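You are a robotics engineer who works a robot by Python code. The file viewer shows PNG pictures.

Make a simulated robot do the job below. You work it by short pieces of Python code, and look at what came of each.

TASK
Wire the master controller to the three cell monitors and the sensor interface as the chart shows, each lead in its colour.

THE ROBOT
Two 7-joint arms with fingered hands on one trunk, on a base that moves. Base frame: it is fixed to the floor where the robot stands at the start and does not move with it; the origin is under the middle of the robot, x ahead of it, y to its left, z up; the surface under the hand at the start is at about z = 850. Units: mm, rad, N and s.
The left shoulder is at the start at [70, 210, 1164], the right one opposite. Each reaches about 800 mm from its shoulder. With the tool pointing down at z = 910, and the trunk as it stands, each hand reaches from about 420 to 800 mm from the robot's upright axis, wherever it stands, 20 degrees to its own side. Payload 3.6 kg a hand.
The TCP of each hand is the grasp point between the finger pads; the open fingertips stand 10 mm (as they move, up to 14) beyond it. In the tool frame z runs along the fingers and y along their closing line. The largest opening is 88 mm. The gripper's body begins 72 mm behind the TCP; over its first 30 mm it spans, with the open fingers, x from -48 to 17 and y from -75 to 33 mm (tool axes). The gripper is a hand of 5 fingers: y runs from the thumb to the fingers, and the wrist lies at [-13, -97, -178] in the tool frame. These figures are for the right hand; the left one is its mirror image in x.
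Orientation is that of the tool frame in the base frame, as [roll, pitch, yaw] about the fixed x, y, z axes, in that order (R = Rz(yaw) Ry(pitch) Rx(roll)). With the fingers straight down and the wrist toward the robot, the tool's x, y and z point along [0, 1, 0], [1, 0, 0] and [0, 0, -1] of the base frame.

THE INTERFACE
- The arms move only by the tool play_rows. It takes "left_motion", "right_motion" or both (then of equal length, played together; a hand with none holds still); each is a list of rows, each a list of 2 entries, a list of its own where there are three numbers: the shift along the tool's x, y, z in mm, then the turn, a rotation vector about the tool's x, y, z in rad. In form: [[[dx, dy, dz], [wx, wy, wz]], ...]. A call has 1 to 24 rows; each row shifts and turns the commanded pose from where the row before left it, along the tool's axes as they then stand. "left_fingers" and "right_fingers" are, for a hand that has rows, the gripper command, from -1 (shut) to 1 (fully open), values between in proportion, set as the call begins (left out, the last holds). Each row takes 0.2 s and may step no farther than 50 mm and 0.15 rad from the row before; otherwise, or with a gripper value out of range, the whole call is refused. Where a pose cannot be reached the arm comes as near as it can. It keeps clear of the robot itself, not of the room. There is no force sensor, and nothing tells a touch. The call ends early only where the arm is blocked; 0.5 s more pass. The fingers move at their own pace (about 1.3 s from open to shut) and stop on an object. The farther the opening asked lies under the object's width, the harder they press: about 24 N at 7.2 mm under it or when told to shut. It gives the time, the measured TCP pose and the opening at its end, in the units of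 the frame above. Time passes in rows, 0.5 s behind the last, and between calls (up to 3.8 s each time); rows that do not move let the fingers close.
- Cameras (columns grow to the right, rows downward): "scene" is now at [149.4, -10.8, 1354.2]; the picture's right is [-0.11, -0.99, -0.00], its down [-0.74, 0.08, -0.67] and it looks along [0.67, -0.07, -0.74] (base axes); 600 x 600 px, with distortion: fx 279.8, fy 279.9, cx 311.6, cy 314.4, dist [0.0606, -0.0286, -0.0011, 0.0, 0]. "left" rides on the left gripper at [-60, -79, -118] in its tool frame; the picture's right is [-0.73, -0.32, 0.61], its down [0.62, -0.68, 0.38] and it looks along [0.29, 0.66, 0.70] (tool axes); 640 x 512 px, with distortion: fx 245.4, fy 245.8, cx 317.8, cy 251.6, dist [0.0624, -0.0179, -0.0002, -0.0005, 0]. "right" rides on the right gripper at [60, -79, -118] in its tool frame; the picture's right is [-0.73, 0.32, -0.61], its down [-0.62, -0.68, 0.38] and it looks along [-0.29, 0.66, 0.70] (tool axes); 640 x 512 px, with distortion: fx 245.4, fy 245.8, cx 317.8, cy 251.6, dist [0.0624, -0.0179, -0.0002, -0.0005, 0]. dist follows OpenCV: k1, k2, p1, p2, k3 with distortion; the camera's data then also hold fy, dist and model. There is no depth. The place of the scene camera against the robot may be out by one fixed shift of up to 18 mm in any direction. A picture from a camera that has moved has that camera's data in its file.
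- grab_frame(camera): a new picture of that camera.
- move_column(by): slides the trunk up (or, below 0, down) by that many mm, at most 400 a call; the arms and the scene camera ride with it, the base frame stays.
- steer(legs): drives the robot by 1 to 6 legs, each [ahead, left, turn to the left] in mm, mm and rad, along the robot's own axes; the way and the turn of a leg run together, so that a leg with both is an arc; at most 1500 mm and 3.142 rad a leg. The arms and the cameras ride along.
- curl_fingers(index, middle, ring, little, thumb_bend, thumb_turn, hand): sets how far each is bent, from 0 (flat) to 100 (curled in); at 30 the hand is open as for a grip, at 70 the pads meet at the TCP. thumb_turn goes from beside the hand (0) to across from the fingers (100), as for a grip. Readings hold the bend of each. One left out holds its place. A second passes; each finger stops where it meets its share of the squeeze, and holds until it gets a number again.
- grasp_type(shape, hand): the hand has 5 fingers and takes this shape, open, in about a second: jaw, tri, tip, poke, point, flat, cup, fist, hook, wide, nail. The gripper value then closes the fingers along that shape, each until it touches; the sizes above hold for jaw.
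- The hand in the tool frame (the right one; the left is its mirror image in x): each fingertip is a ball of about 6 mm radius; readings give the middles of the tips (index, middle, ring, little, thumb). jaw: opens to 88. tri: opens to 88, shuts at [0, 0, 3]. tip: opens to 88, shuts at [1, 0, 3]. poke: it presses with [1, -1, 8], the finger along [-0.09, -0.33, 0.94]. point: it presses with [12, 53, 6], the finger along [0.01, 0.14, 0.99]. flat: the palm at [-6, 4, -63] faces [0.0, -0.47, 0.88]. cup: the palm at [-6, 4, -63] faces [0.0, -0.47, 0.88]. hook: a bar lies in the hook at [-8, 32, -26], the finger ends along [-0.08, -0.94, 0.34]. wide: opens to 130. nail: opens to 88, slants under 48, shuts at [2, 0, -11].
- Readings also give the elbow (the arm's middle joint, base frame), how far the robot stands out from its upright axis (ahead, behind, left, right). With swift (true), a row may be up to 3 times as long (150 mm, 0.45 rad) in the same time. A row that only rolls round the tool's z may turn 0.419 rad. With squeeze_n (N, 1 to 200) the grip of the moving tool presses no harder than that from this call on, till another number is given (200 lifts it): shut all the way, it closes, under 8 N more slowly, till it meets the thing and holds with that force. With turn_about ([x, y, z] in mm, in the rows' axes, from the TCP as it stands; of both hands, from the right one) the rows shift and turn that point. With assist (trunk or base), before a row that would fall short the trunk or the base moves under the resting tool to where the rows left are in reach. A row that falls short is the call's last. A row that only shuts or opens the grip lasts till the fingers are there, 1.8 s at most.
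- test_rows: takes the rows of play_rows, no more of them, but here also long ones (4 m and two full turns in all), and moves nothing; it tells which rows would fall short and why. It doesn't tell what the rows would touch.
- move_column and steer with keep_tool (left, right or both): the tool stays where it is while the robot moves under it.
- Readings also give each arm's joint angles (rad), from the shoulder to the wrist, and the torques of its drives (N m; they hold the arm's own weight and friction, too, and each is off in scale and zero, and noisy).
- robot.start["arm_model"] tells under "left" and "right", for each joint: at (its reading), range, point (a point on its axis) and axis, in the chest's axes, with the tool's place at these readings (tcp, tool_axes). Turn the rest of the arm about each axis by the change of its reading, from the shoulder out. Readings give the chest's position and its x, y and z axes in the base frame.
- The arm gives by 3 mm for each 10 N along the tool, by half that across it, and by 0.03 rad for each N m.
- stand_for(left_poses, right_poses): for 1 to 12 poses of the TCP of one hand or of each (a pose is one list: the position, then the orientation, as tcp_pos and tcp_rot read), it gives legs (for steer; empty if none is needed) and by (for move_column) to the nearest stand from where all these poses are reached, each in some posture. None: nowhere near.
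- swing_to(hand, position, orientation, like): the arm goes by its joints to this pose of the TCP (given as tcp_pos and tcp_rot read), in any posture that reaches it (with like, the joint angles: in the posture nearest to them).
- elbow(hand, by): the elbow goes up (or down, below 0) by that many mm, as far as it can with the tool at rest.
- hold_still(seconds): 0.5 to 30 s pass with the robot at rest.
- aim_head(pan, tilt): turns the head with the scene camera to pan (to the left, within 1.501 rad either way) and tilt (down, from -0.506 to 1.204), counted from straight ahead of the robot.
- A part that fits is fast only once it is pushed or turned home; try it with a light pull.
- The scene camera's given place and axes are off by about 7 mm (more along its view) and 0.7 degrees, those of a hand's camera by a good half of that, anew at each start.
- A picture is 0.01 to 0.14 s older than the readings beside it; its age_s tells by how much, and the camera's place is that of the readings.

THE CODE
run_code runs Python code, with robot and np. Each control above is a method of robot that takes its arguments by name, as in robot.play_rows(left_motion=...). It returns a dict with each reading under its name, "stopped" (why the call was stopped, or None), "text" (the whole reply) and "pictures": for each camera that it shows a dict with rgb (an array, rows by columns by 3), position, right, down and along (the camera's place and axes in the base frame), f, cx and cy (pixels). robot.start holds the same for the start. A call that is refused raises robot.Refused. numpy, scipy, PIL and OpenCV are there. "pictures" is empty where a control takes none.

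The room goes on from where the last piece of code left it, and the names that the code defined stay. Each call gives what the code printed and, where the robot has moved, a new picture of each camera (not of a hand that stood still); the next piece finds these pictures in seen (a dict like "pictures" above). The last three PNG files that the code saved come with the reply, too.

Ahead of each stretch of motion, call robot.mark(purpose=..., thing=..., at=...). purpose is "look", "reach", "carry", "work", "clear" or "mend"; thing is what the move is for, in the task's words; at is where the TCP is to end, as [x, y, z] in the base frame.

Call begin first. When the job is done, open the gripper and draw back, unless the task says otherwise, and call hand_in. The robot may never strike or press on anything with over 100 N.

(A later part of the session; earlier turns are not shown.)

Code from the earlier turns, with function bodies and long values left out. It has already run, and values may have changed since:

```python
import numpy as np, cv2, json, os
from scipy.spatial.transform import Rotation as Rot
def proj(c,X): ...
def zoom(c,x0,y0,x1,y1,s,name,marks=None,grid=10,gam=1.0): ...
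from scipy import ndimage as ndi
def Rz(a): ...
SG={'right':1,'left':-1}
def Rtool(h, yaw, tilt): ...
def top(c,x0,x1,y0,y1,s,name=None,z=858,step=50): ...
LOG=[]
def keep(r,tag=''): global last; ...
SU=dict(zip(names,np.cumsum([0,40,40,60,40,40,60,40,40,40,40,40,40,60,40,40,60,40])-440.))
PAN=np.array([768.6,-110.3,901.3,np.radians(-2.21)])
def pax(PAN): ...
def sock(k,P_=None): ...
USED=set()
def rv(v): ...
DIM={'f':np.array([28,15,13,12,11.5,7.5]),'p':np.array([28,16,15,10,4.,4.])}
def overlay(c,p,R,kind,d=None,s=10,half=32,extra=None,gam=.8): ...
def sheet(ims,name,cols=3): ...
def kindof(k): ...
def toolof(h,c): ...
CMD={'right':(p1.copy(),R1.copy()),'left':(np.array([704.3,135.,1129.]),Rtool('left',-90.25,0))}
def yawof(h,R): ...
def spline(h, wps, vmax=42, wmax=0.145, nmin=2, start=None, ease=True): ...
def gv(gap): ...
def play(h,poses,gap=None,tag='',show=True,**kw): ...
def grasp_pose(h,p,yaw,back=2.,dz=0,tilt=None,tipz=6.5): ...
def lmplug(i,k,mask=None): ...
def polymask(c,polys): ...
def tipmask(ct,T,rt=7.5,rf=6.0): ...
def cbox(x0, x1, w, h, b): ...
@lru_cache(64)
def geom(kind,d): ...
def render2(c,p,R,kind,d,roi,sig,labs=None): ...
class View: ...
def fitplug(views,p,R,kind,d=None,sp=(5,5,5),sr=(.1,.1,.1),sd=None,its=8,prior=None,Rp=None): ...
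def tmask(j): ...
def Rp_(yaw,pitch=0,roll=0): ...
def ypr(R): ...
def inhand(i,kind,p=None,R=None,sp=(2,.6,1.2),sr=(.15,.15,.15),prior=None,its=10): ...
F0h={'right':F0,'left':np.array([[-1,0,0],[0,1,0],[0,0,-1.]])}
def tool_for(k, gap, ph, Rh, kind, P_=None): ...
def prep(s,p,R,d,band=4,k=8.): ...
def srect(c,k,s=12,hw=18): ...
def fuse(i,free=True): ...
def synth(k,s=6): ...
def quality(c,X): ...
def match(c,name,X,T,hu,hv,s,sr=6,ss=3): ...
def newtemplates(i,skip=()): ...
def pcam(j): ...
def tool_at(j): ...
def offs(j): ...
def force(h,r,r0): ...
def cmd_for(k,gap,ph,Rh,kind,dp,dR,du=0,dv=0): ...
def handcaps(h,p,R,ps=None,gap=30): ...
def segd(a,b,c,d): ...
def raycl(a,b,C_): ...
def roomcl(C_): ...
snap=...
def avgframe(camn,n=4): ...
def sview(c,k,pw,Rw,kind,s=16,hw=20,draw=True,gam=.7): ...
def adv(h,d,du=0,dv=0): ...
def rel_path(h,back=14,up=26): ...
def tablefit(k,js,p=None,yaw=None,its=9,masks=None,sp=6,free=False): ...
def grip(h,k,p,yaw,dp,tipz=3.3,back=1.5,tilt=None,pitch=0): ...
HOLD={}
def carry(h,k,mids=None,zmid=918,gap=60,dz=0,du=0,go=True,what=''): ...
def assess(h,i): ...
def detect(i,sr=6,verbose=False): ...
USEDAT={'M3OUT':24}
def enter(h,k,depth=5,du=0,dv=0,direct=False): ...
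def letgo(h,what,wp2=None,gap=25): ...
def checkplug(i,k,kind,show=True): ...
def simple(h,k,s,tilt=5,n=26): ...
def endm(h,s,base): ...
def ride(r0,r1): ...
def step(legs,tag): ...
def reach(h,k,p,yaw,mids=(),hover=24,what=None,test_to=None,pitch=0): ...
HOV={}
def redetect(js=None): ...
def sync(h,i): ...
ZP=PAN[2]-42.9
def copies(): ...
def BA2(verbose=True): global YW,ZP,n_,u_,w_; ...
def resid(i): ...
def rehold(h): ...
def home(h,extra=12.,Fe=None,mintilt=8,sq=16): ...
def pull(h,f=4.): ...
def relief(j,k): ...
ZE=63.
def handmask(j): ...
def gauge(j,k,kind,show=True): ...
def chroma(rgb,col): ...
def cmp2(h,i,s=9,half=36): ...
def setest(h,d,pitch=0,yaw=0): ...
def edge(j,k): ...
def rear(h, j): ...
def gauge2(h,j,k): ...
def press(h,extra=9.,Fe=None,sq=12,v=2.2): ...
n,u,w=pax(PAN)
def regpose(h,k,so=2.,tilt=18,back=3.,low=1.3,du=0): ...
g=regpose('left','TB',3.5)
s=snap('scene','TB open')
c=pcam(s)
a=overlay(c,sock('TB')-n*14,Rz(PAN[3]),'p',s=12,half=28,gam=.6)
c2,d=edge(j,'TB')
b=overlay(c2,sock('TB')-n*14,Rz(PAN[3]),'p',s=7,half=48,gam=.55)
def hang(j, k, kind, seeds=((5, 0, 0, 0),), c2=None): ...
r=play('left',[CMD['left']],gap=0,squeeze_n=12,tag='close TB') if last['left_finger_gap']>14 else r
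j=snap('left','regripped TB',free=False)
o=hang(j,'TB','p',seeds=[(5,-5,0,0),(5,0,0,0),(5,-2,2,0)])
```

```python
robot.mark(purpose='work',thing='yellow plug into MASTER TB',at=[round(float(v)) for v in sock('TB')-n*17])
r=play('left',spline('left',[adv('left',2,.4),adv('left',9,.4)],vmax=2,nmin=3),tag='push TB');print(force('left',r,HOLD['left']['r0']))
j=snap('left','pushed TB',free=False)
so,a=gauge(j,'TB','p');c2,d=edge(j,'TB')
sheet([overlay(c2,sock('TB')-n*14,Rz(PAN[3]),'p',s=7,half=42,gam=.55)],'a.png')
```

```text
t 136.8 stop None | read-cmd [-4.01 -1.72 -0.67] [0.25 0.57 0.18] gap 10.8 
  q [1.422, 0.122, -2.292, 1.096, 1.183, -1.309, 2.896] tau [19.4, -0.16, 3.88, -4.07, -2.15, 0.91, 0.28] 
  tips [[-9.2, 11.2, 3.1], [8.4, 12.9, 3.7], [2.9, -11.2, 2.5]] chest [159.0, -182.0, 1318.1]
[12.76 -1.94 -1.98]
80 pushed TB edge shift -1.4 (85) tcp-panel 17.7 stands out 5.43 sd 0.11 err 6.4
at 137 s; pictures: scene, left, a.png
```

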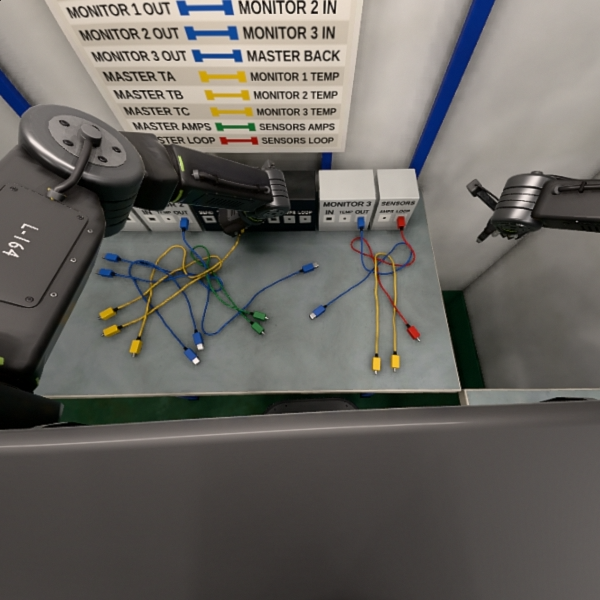

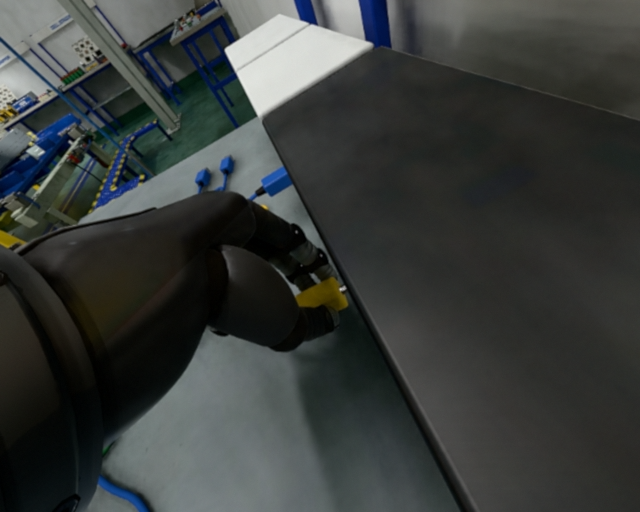

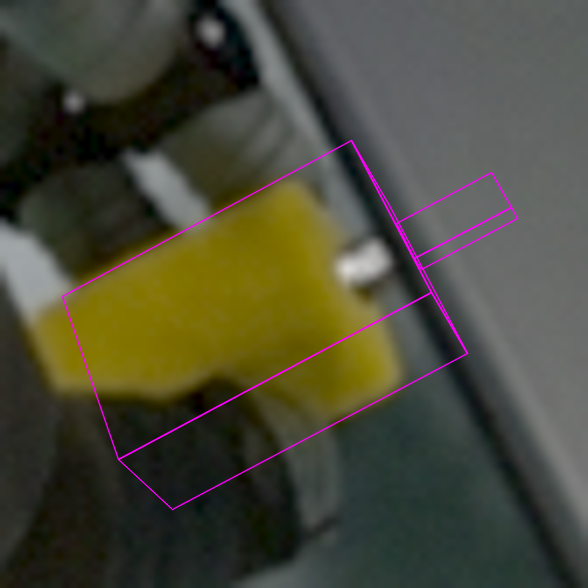

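```python
def look(h,k,kind,r,tag='pushed'):
    F=force(h,r,HOLD[h]['r0']);print('F',F)
    j=snap(h,tag+' '+k,free=False);so,a=gauge(j,k,kind);c2,d=edge(j,k);x=toolof(h,c2)[0]-sock(k);print('tcp n,u,w',x@n,x@u,x@w,'| pnp',(toolof(h,pcam(j))[0]-sock(k))@np.array([n,u,w]).T)
    sheet([overlay(c2,sock(k)-n*14,Rz(PAN[3]),kind,s=7,half=42,gam=.55)],'a.png');return F,j
r=play('left',spline('left',[adv('left',0,0,2.0)],vmax=1,nmin=2),tag='raise TB')
F,j=look('left','TB','p',r)
```

```text
t 137.8 stop None | read-cmd [-2.61 -3.12 -1.17] [0.26 0.69 0.18] gap 12.6 
  q [1.424, 0.12, -2.29, 1.096, 1.183, -1.312, 2.892] tau [20.45, -0.49, 3.6, -3.57, -2.15, 0.55, 0.38] 
  tips [[-6.6, 12.0, 3.0], [8.4, 12.9, 3.7], [2.2, -11.1, 2.3]] chest [159.6, -182.3, 1317.5]
F [11.01 -1.85  1.17]
81 pushed TB edge shift -0.9 (84) tcp-panel 16.7 stands out 3.21 sd 0.18 err 5.5
Traceback (most recent call last):
  File "code47", line 2, in pcam
    def pcam(j): return pnp(j,.5,.0012,True)[0]
                        ~~~^^^^^^^^^^^^^^^^^
  File "code26", line 8, in pnp
    o=least_squares(f,np.zeros(6),x_scale=[1,1,1,.003,.003,.003],loss='soft_l1')
  File "code26", line 7, in f
    Rn=rv(z[3:]);return np.r_[((pj(t+Rn@(pos-t)+z[:3],Rn@R,e['c'],X)-U)/s0).ravel(),z[:3]/sp,z[3:]/sr]
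                                ~~^^^^^^^^^^^^^^^^^^^^^^^^^^^^^^^^^^
  File "code20", line 4, in pj
    q=(X-pos)@R;x=q[:,0]/q[:,2];y=q[:,1]/q[:,2];D=c['dist'];r2=x*x+y*y;f=1+D[0]*r2+D[1]*r2*r2
       ~^~~~
ValueError: operands could not be broadcast together with shapes (0,) (3,)
at 138 s; pictures: scene
```

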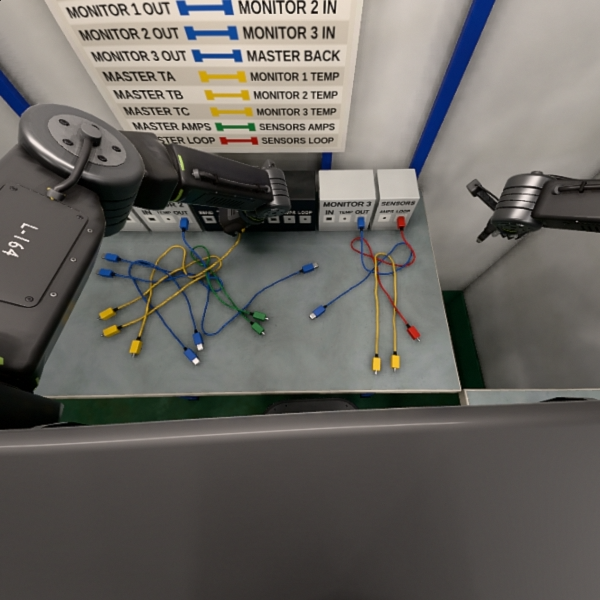

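```python
def look(h,k,kind,r,tag='pushed',j=None):
    F=force(h,r,HOLD[h]['r0']);print('F',F)
    if j is None: j=snap(h,tag+' '+k,free=False)
    so,a=gauge(j,k,kind);c2,d=edge(j,k);x=toolof(h,c2)[0]-sock(k);print('tcp n,u,w %.1f %.1f %.1f'%(x@n,x@u,x@w))
    a=overlay(c2,sock(k)-n*14,Rz(PAN[3]),kind,s=7,half=42,gam=.55);sheet([a],'a.png');return F,j,a
ims=[look('left','TB','p',LOG[jj]['r'],j=jj)[2] for jj in (79,80,81)]
sheet(ims,'a.png')
```

```text
F [ 0.44 -0.42 -0.78]
79 regripped TB edge shift -1.0 (95) tcp-panel 21.6 stands out 4.89 sd 0.13 err 9.0
tcp n,u,w -21.6 -1.2 1.2
F [12.76 -1.94 -1.98]
80 pushed TB edge shift -1.4 (85) tcp-panel 17.7 stands out 5.43 sd 0.11 err 6.4
tcp n,u,w -17.7 -1.2 0.7
F [11.01 -1.85  1.17]
81 pushed TB edge shift -0.9 (84) tcp-panel 16.7 stands out 3.21 sd 0.18 err 5.5
tcp n,u,w -16.7 -0.9 2.0
at 138 s; pictures: a.png
```

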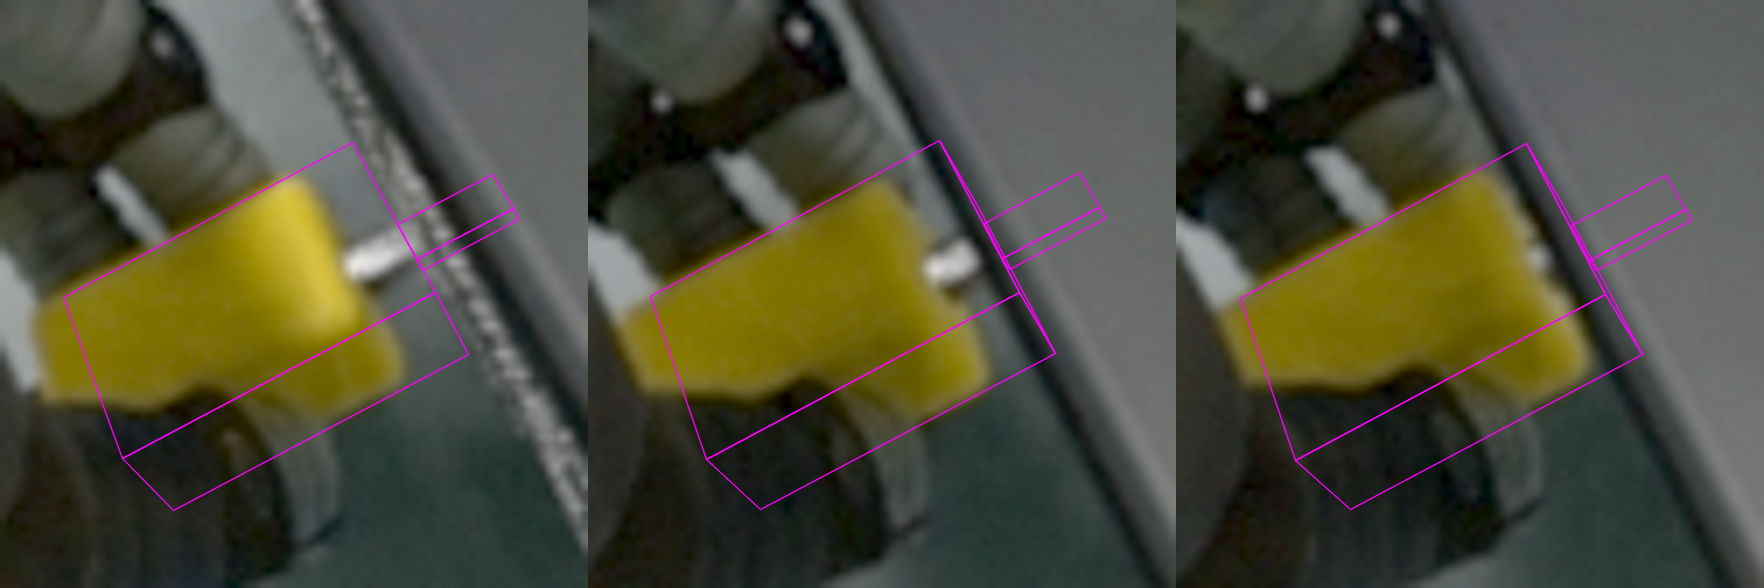

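```python
r=play('left',[CMD['left']]+spline('left',[adv('left',6.5,0,0)],vmax=2.5,nmin=3),gap=0,squeeze_n=20,tag='push TB')
F,j,a=look('left','TB','p',r)
```

```text
t 139.0 stop None | read-cmd [-5.41 -1.75  0.03] [0.26 0.86 0.23] gap 10.6 
  q [1.414, 0.11, -2.283, 1.056, 1.19, -1.309, 2.864] tau [23.23, 0.08, 4.13, -5.94, -3.24, 1.29, 0.53] 
  tips [[-7.0, 10.6, 3.2], [8.1, 11.7, 3.8], [0.9, -12.1, 1.9]] chest [157.3, -181.9, 1317.9]
F [18.87 -1.9   0.02]
82 pushed TB edge shift -1.9 (77) tcp-panel 13.2 stands out -3.28 sd 0.45 err 5.6
tcp n,u,w -13.2 -1.5 3.2
at 139 s; pictures: scene, left, a.png
```

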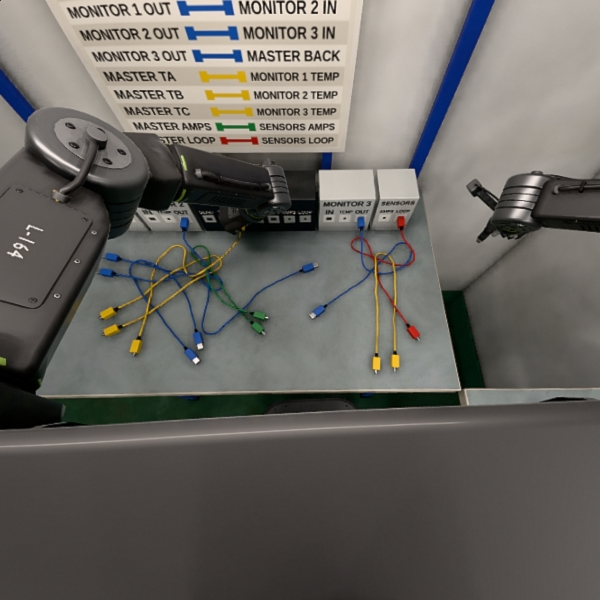

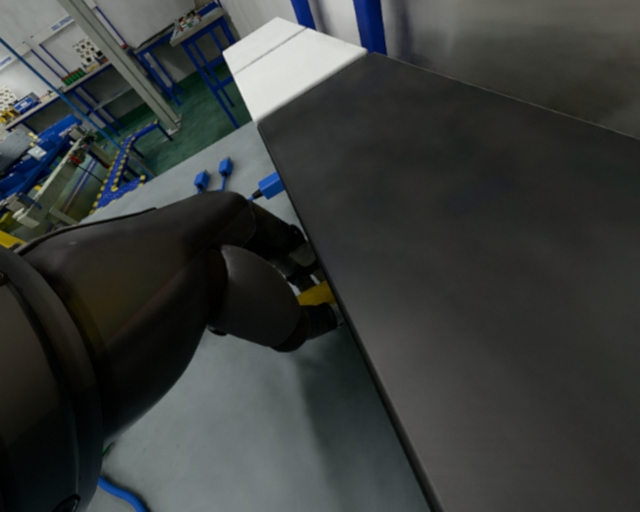

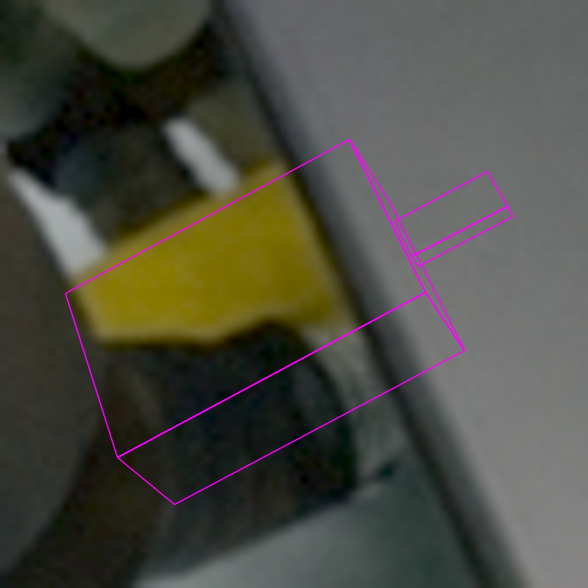

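```python
HOLD['left']['Fh']=F
F=pull('left',3.5)
F,j,a=look('left','TB','p',last,'pulled')
```

```text
t 140.3 stop None | read-cmd [ 4.08 -2.15 -0.17] [ 0.18  0.29 -0.13] gap 11.2 
  q [1.431, 0.136, -2.286, 1.127, 1.164, -1.316, 2.913] tau [12.61, 1.89, 1.09, 0.54, 0.9, -1.55, 0.0] 
  tips [[-5.9, 12.2, 2.1], [8.1, 11.7, 3.8], [0.9, -12.1, 1.9]] chest [165.1, -183.7, 1318.2]
pull F [-7.83  3.05  0.72]
F [-7.83  3.05  0.72]
83 pulled TB edge shift -0.7 (81) tcp-panel 14.9 stands out 0.09 sd 0.37 err 6.8
tcp n,u,w -14.9 -1.1 2.3
at 140 s; pictures: scene, a.png
```

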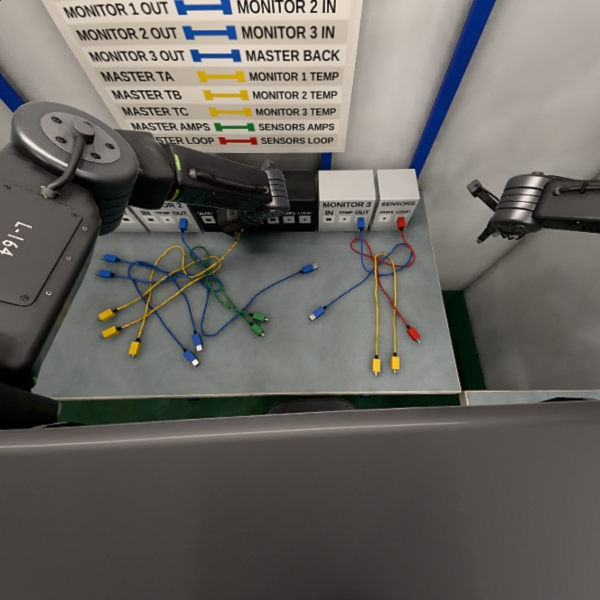

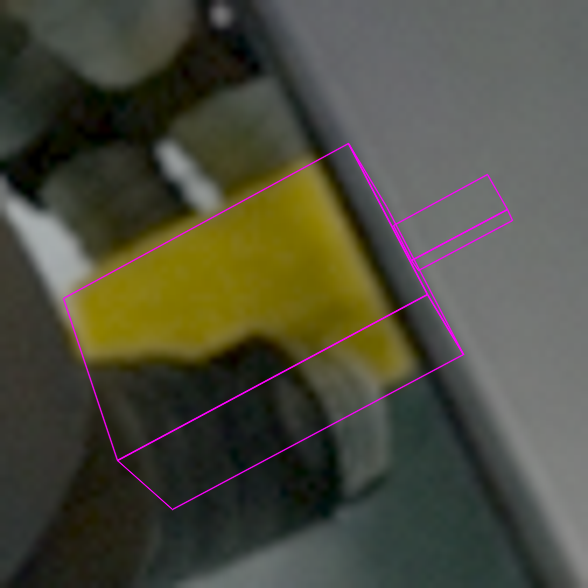

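```python
robot.mark(purpose='clear',thing='yellow plug in MASTER TB',at=[round(float(v)) for v in sock('TB')-n*22])
r=play('left',[CMD['left']]+spline('left',[adv('left',-4.5,0,-1)],vmax=6,nmin=2),gap=25,tag='open TB')
F,j,a=look('left','TB','p',last,'open');o=hang(j,'TB','p',seeds=[(1,0,0,0)]);c2,d=edge(j,'TB')
sheet([a,o[0][3],zoom(LOG[j]['c'],290,245,374,329,7,None,grid=0,gam=.6)],'a.png')
```

```text
t 142.1 stop None | read-cmd [ 1.87 -1.63 -0.07] [0.18 0.4  0.16] gap 25.4 
  q [1.433, 0.143, -2.286, 1.155, 1.161, -1.325, 2.932] tau [15.57, 0.81, 2.57, -0.88, -0.32, -0.52, 0.09] 
  tips [[-7.6, 18.6, 2.7], [8.3, 18.1, 3.7], [0.7, -19.3, 1.9]] chest [163.2, -182.7, 1318.2]
F [-0.03  0.24  0.41]
84 open TB edge shift 0.1 (108) tcp-panel 21.9 stands out 0.17 sd 0.07 err 8.4
tcp n,u,w -21.9 -2.0 2.4
out -0.2 mouth u,w -1.3 0.5 ypr [-3.66  2.94 -0.79] err 8.2 centre u,w -2.134996769269178 -0.20269920853206713
at 142 s; pictures: scene, left, a.png
```

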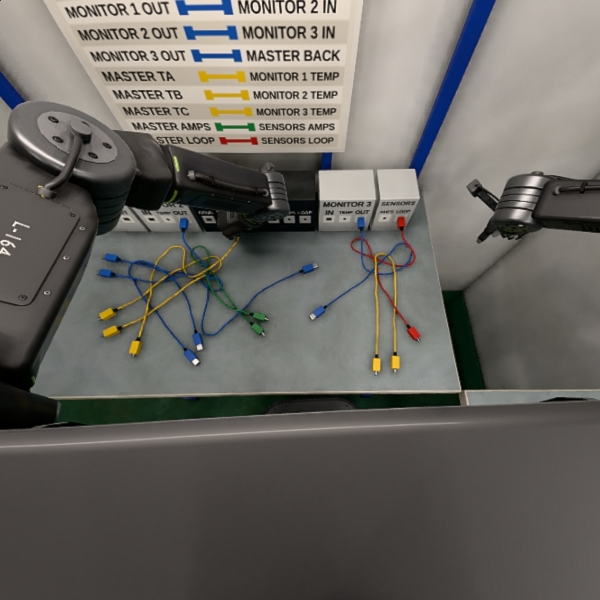

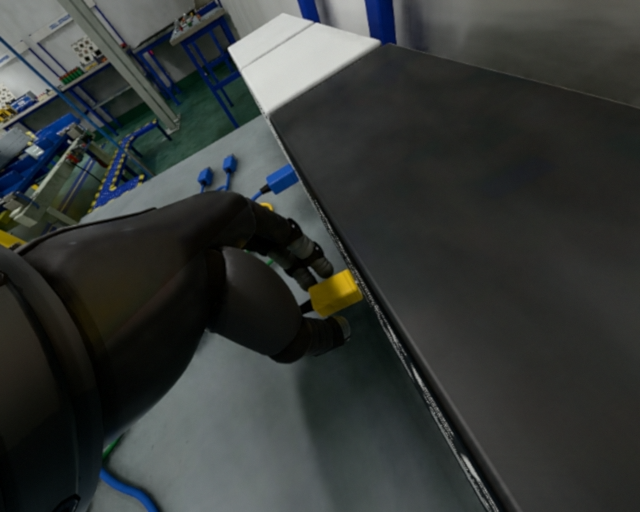

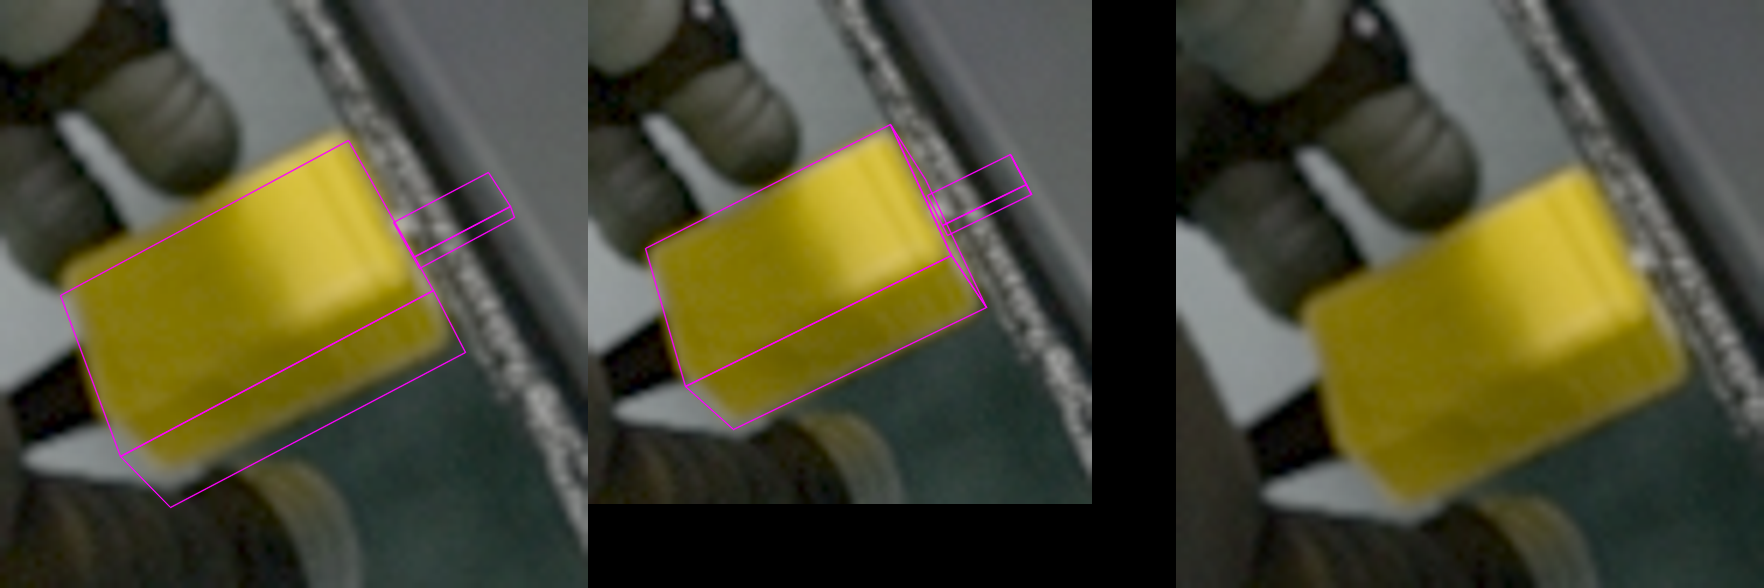

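```python
def away(h,what,wp2=None):
    cp,cR=CMD[h];k=HOLD[h]['sock'];y0=yawof(h,cR)
    wp=[(cp-n*9+w*24,cR)]+(wp2 if wp2 is not None else [(cp-n*68+w*40,Rtool(h,y0+SG[h]*22,8))])
    robot.mark(purpose='clear',thing=what,at=[round(float(v)) for v in wp[-1][0]])
    play(h,spline(h,wp,vmax=32),gap=25,tag='clear '+k,show=False);USED.add(k);USEDAT[k]=len(LOG)-2
    return snap(h,'clear '+k)
i=away('left','yellow lead at MASTER TB')
a=checkplug(i,'TB','p');sheet([a],'a.png')
s=snap('scene','before y4');top(pcam(s),400,800,-150,400,2.4,'t.png')
pw,Rw,V=tablefit('y4',(s,),p=np.r_[465,203,ZP],yaw=170);print(pw,ypr(Rw),V[0].err)
```

```text
TB stands out 1.22 mm side [-1.22  0.85  0.45] ypr [-2.69  1.21 -1.83] err 6.5 sd 0.09
[465.83 202.55 856.75] [173.19  -0.     0.  ] 5.632260448830449
at 144 s; pictures: scene, left, a.png, t.png
```

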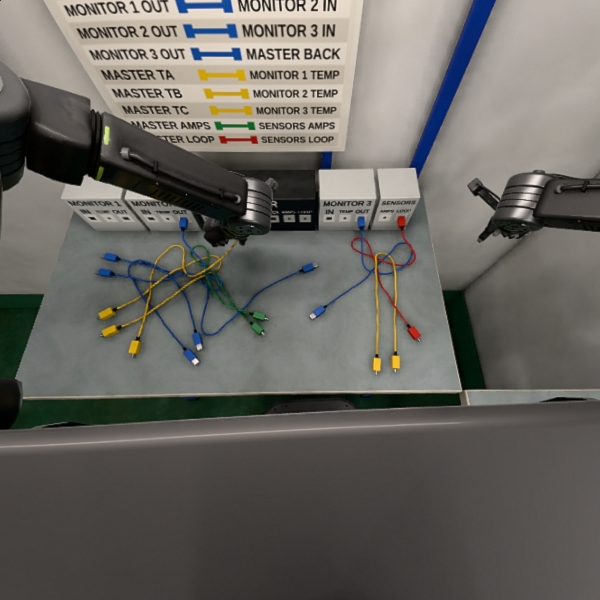

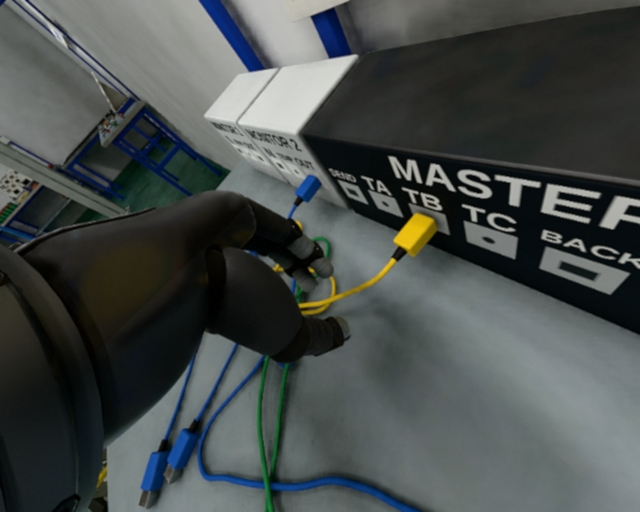

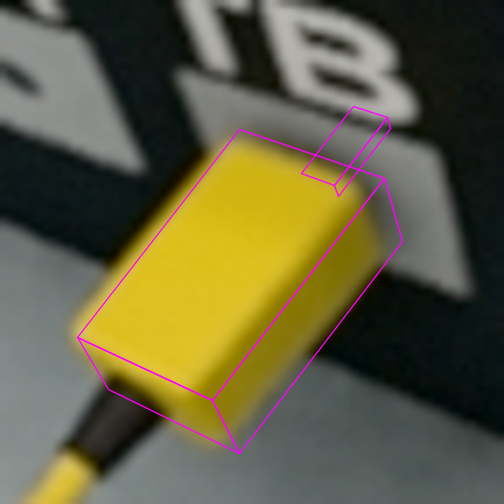

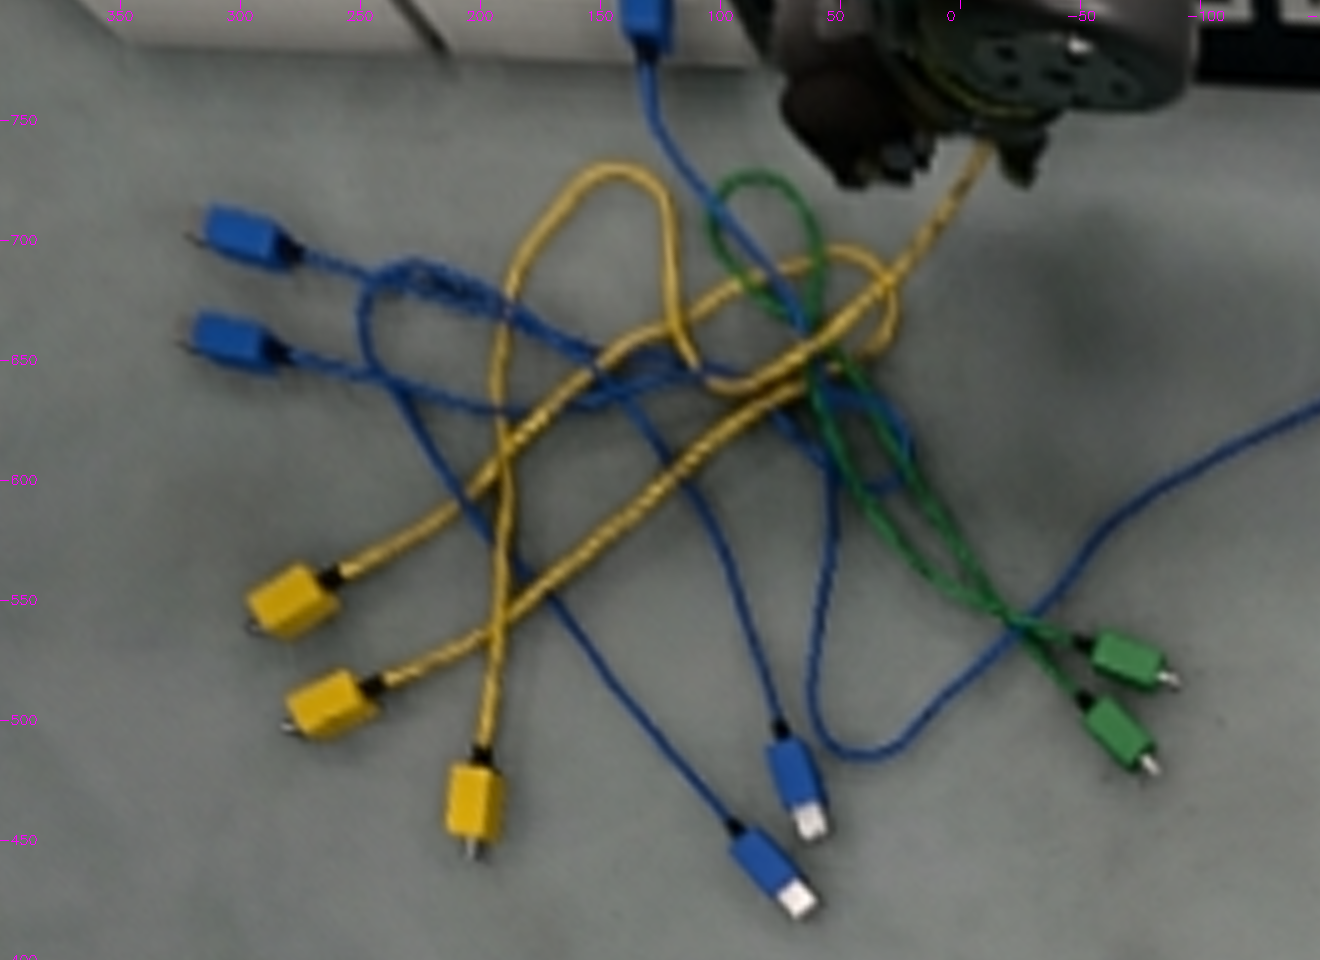

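```python
TILT=7
i=reach('left','y4',np.array([465.8,203.,ZP]),174,mids=[(545,120,945,.6)],what='yellow lead (MONITOR 2 TEMP end)',test_to='M2T')
```

```text
rows 20 yaw -186
t 148.2 stop None | read-cmd [ 1.82 -1.63  1.68] [-0.23  0.3   0.07] gap 25.4 
  q [1.278, 1.346, -2.103, 1.571, 2.33, -0.944, -1.927] tau [5.92, 3.28, 2.95, 0.46, 0.33, -0.37, 0.06] 
  tips [[-7.6, 18.6, 2.7], [8.3, 18.1, 3.7], [-0.5, -19.6, 1.7]] chest [160.4, -180.1, 1318.1]
plug [465.07 204.03 856.75] [171.42  -0.     0.  ] err 5.5 arm offset [ 1.87 -0.81  1.42] (np.float64(0.08), 14)
at 148 s; pictures: scene, left, a.png
```

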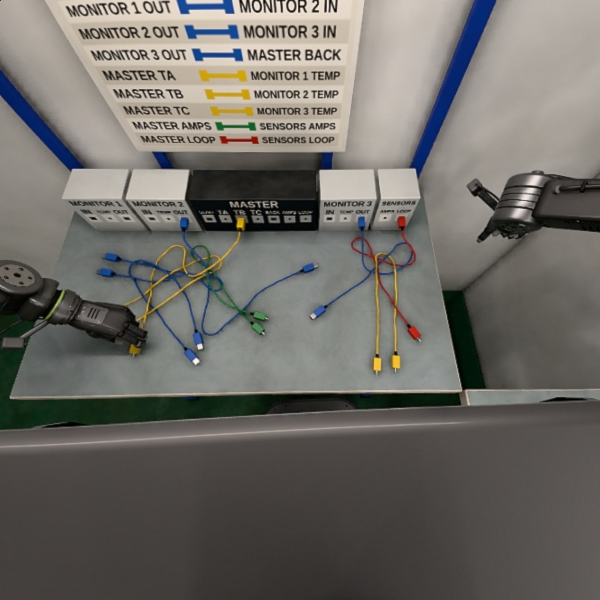

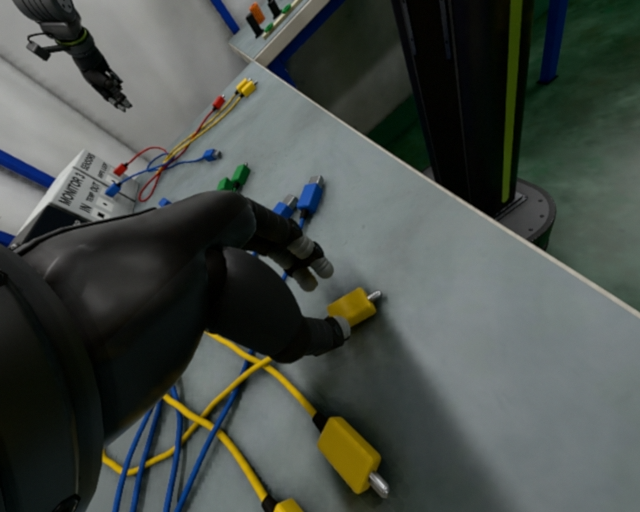

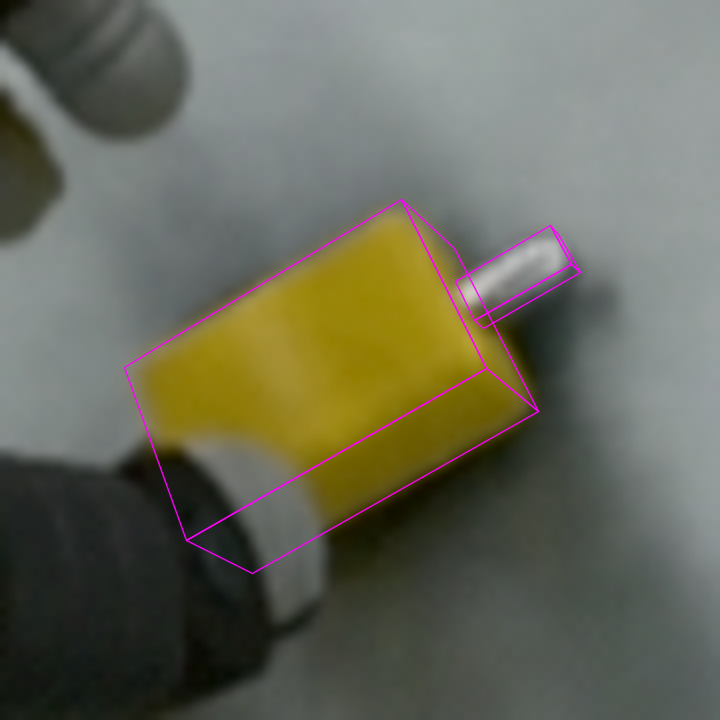

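```python
def grip(h,k,p,yaw,dp,tipz=2.9,back=4.3,tilt=None,pitch=0,roll=3,sq=8):
    yw=yawof(h,Rtool(h,yaw,0));R=Rtool(h,yw,(TILT if tilt is None else tilt)+pitch)@rv([-np.radians(roll),0,0]);f=Rp_(yw,pitch)[:,0]
    g=(np.array(p)-back*f-tipz*R[:,2]-dp,R);ra=last
    r=play(h,spline(h,[g],vmax=14,nmin=3),tag='down '+k,show=False);print('  F',force(h,r,ra))
    r=play(h,[CMD[h]],gap=0,squeeze_n=sq,tag='close '+k);print('  F',force(h,r,ra))
    i=snap(h,'closed '+k,free=False)
    pw,Rw,V=tablefit(k,(i,),p=p,yaw=yaw,masks=[tmask(i)],sp=2)
    pt,Rt=tool_at(i);ph,Rh=Rt.T@(pw-pt),Rt.T@Rw;T=np.array(last[h+'_fingertips'])
    print('closed: tool-cmd',pt-CMD[h][0],'table fit in hand',ph,ypr(F0h[h].T@Rh),'err',round(V[0].err,1),'tips in plug',np.round((T[[0,1,4]]-ph)@Rh,1).tolist())
    pf,Rf,a=inhand(i,kindof(k),ph,Rh)
    HOLD[h]=dict(k=k,i=i,table=(ph,Rh),free=(pf,Rf));return [overlay(V[0].c,pw,Rw,kindof(k),s=8,half=38,gam=.6),a]
H=HOV['left']
ims=grip('left','y4',H['p'],172.3,H['dp']);sheet(ims,'a.png')
```

```text
F [-0.12 -0.06 -1.4 ]
t 151.2 stop None | read-cmd [ 0.16 -0.17  2.  ] [ 0.26  0.3  -0.12] gap 10.8 
  q [1.168, 1.267, -2.073, 1.435, 2.456, -0.97, -2.089] tau [5.66, 4.06, 2.16, 0.66, 0.4, -0.26, 0.04] 
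  tips [[-7.9, 9.8, 3.4], [7.7, 10.8, 3.2], [0.7, -14.0, 2.5]] chest [160.1, -180.3, 1318.1]
  F [-0.06 -0.57 -1.34]
closed: tool-cmd [1.72 0.09 2.18] table fit in hand [-3.67 -1.43  4.07] [-1.09 -7.23 -3.06] err 6.6 tips in plug [[3.9, 11.2, 1.8], [-11.6, 12.0, 0.0], [-4.3, -12.7, 0.4]]
in hand [-3.56 -1.53  4.39] ypr [ -1.49 -12.99  -3.86] err 6.4 tips in plug [[3.7, 11.3, 2.6], [-11.6, 12.1, -0.6], [-4.3, -12.6, 0.1]]
at 151 s; pictures: scene, left, a.png
```

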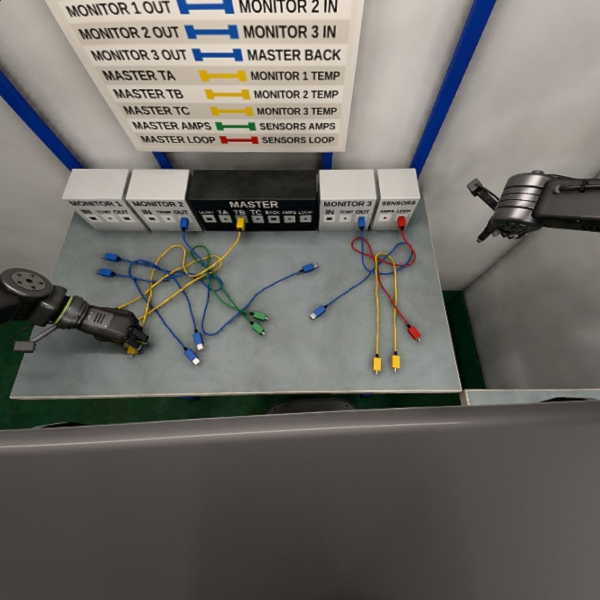

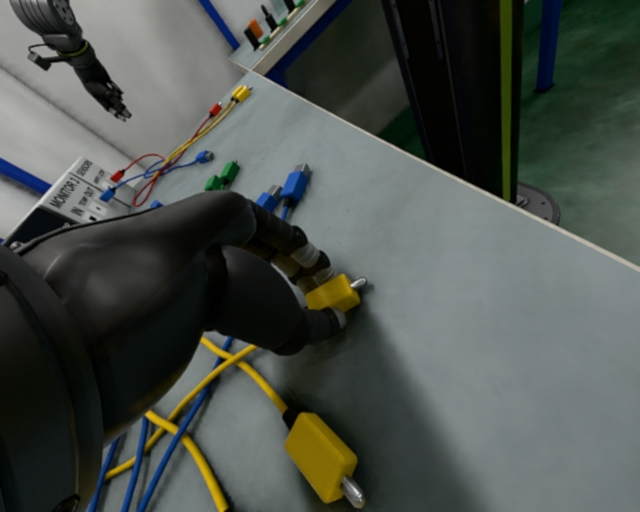

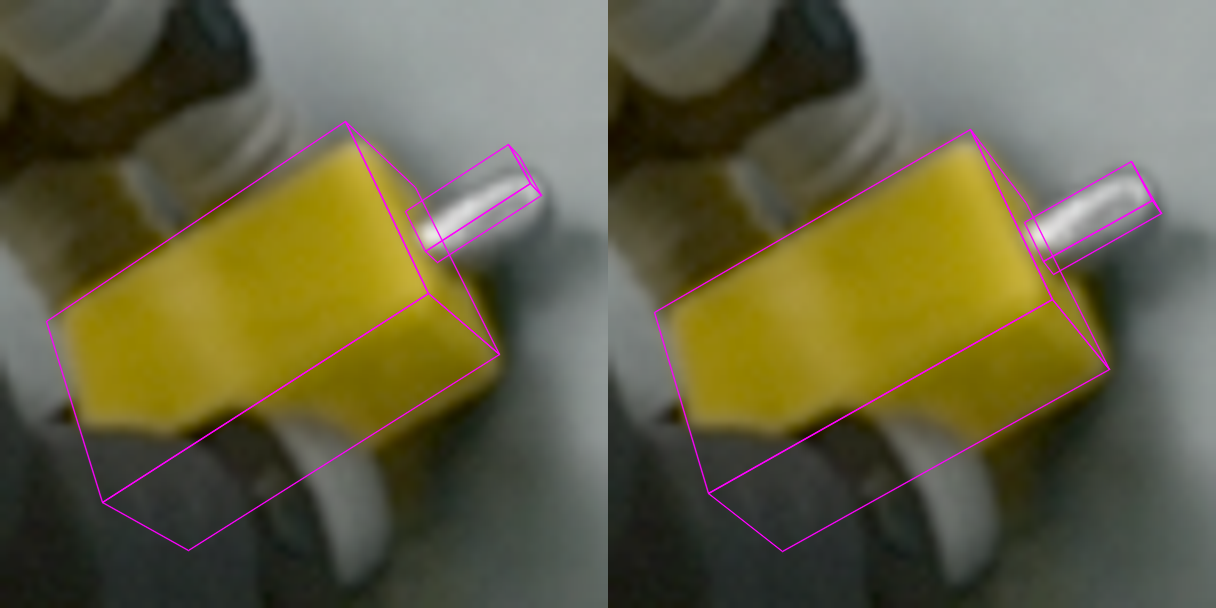

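```python
from scipy.spatial import ConvexHull
from scipy.optimize import least_squares
def rbox(x0,x1,wd,ht,r):
    # vertices of a box with rounded edges
    ds=np.array([v for v in np.array(np.meshgrid([0,.42,1],[0,.42,1],[0,.42,1])).reshape(3,-1).T if v.max()==1]);ds=ds/np.linalg.norm(ds,axis=1)[:,None]
    return np.concatenate([np.array([(x1-r) if a>0 else (x0+r),b*(wd/2-r),c*(ht/2-r)])+r*ds*[a,b,c] for a in(-1,1) for b in(-1,1) for c in(-1,1)])
def pinv_(L,ln,r):
    th=np.linspace(0,2*np.pi,16,endpoint=False);return np.concatenate([np.c_[np.full(16,x),q*np.cos(th),q*np.sin(th)] for x,q in((L,r),(L+ln-r*.9,r),(L+ln-r*.45,r*.85),(L+ln-.1,r*.45))])
ED={'p':[28,16,12,9,4,1.3],'f':[28,16,12,11.5,12,7,1.3]}
def parts(kind,d=None):
    d=ED[kind] if d is None else d;L=d[0]/2
    return [rbox(-L,L,d[1],d[2],d[-1]),pinv_(L,d[3],d[4]/2) if kind=='p' else rbox(L-1,L+d[3],d[4],d[5],.7)]
def silh(c,p,R,kind,mask,d=None,step=1.3):
    P=parts(kind,d);Q=[proj(c,V@R.T+p) for V in P];Hs=[ConvexHull(q) for q in Q];out=[]
    rel=proj(c,np.array([[-14,3.6*np.cos(t),3.6*np.sin(t)] for t in np.arange(0,6.3,.5)]+[[-24,2.2*np.cos(t),2.2*np.sin(t)] for t in np.arange(0,6.3,.5)])@R.T+p);Hr=ConvexHull(rel)
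    for a in (0,1):
        v=Hs[a].vertices;q=Q[a][v];V=P[a][v];q2=np.roll(q,-1,0);V2=np.roll(V,-1,0);ln=np.linalg.norm(q2-q,axis=1);cs=np.r_[0,np.cumsum(ln)]
        for s_ in np.arange(0,cs[-1],step):
            j=min(np.searchsorted(cs,s_,'right')-1,len(v)-1);t=(s_-cs[j])/ln[j];x=q[j]+(q2[j]-q[j])*t;tn=(q2[j]-q[j])/ln[j];nn=np.array([tn[1],-tn[0]])
            if nn@(x-q.mean(0))<0: nn=-nn
            if min((H_.equations[:,:2]@z+H_.equations[:,2]).max() for H_ in (Hs[1-a],Hr) for z in(x,x+2*nn))<1.5: continue
            z=np.round([x-3*nn,x,x+2*nn]).astype(int)
            if z.min()<0 or z[:,0].max()>=c['rgb'].shape[1] or z[:,1].max()>=c['rgb'].shape[0]: continue
            if mask is not None and mask[z[:,1],z[:,0]].min()<.5: continue
            out.append((a,V[j]+(V2[j]-V[j])*t,x,nn))
    return [np.array([o[k] for o in out]) for k in range(4)]
def edgefit(c,p,R,kind,mask,sp=(2,2,2),sr=(.1,.1,.1),Rp=None,its=6,d=None,show=True,wn=.6,dil=(0.,.25),prior=None):
    rgb=c['rgb'].astype(np.float32);Y=np.dstack([rgb@[.3,.59,.11],.8*(rgb[...,2]-rgb@[.3,.59,.11]),.8*(rgb[...,0]-rgb@[.3,.59,.11])])
    p0,R0=(np.array(p,float),np.array(R)) if prior is None else prior;Rp=np.eye(3) if Rp is None else Rp;z=np.r_[Rp.T@(p-p0),Rot.from_matrix(R0.T@R).as_rotvec(),dil[0]];pr=np.r_[sp,sr,dil[1]];z0=np.r_[np.zeros(6),dil[0]]
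    for it in range(its):
        p,R=p0+Rp@z[:3],R0@rv(z[3:6]);a,V,x,nn=silh(c,p,R,kind,mask,d);rg=3.5 if it<2 else 2. if it<4 else 1.5;ts=np.arange(-5,5.01,.25);tn=np.c_[-nn[:,1],nn[:,0]]
        pf=0
        for o in(-.7,0,.7):
            S=x[:,None]+ts[None,:,None]*nn[:,None]+o*tn[:,None];pf=pf+np.stack([ndi.map_coordinates(Y[...,k],[S[...,1],S[...,0]],order=1) for k in range(3)],-1)/3
        g=ndi.gaussian_filter1d(pf,2.5,axis=1,order=1)*4;G=np.linalg.norm(g,axis=2)
        # body: only colour edges count; nose: brightness edges
        ch=np.linalg.norm(g[...,1:],axis=2);G=np.where(a[:,None]==0,np.sqrt(G*ch),G)
        Gw=G*np.exp(-.5*((ts-z[6])/rg)**2);k=Gw[:,4:-4].argmax(1)+4;win=np.abs(ts[None]-ts[k][:,None])<=1.01;e=(G**3*win*ts).sum(1)/((G**3*win).sum(1)+1e-9);st=G[np.arange(len(k)),k]
        wt=np.clip(st/12,0,1)*np.where(a==0,1,wn)/.8;T=x+nn*e[:,None]
        f=lambda z:np.r_[wt*(((proj(c,V@(R0@rv(z[3:6])).T+p0+Rp@z[:3])-T)*nn).sum(1)+z[6]*(a==0))]
        for _ in range(3):
            r_=f(z);J=np.array([(f(z+np.eye(7)[k]*h_)-r_)/h_ for k,h_ in enumerate([.01]*3+[1e-3]*3+[.01])]).T;w_r=1/(1+(r_/.7)**2)
            Hh=(J.T*w_r)@J+np.diag(1/pr**2);z=z-np.linalg.solve(Hh,(J.T*w_r)@r_+(z-z0)/pr**2)
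    p,R=p0+Rp@z[:3],R0@rv(z[3:6]);im=None
    if show:
        s=8;half=38;ce=proj(c,p+R[:,0]*4)[0];x0,y0=int(ce[0]-half),int(ce[1]-half);im=zoom(c,x0,y0,x0+2*half,y0+2*half,s,None,grid=0,gam=.6)
        for Vv in parts(kind,d):
            q=proj(c,Vv@R.T+p);cv2.polylines(im,[np.round((q[ConvexHull(q).vertices]-[x0,y0]+.5)*s).astype(np.int32)],True,(255,0,255),1,cv2.LINE_AA)
        for t,w1 in zip(T,wt): cv2.circle(im,tuple(int(v) for v in np.round((t-[x0,y0]+.5)*s)),2,(0,255,255) if w1>.4 else (0,110,110),-1)
    return p,R,dict(dil=z[6],rms=float(np.sqrt(np.mean(f(z)**2))*.8),sd=np.sqrt(np.diag(np.linalg.inv(Hh))),n=len(a),im=im)
def tablee(j,kind,p,yaw,free=False):
    p,R,I=edgefit(pcam(j),np.r_[p[:2],ZP],Rp_(yaw),kind,tmask(j),sp=(3,3,1e-3),sr=(.1,.1,.2) if free else (1e-3,1e-3,.2));return p,R,I
ims=[]
for j,p_,yw in ((66+1,(465.5,162.8),176),(68,(465.5,163),176),(HOV['left']['i'],(465,204),172),(HOLD['left']['i'],(465,204),172)):
    print(LOG[j]['tag']);p,R,I=tablee(j,'p',np.array(p_),yw);pt,Rt=tool_at(j);print(p,ypr(R),'hand',Rt.T@(p-pt),ypr(F0h['left'].T@Rt.T@R),'dil %.2f rms %.2f'%(I['dil'],I['rms']));ims.append(I['im'])
sheet(ims,'a.png',2)
```

```text
hover y3
[465.57 163.18 856.75] [174.8  -0.   -0. ] hand [-0.04 -1.86 29.41] [-4.1  -8.15 -0.56] dil 0.33 rms 0.31
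closed y3
[465.77 163.49 856.75] [175.62  -0.    -0.  ] hand [-3.8  -1.65  4.56] [-0.9 -8.3 -0.2] dil 0.24 rms 0.35
hover y4
[465.2  204.16 856.75] [171.51   0.    -0.  ] hand [-1.59 -1.8  29.02] [-2.59 -7.25 -0.49] dil 0.23 rms 0.31
closed y4
[465.53 206.16 856.75] [177.34   0.    -0.  ] hand [-3.73 -1.35  4.08] [ 4.77 -7.5  -2.31] dil 0.01 rms 0.68
at 151 s; pictures: a.png
```

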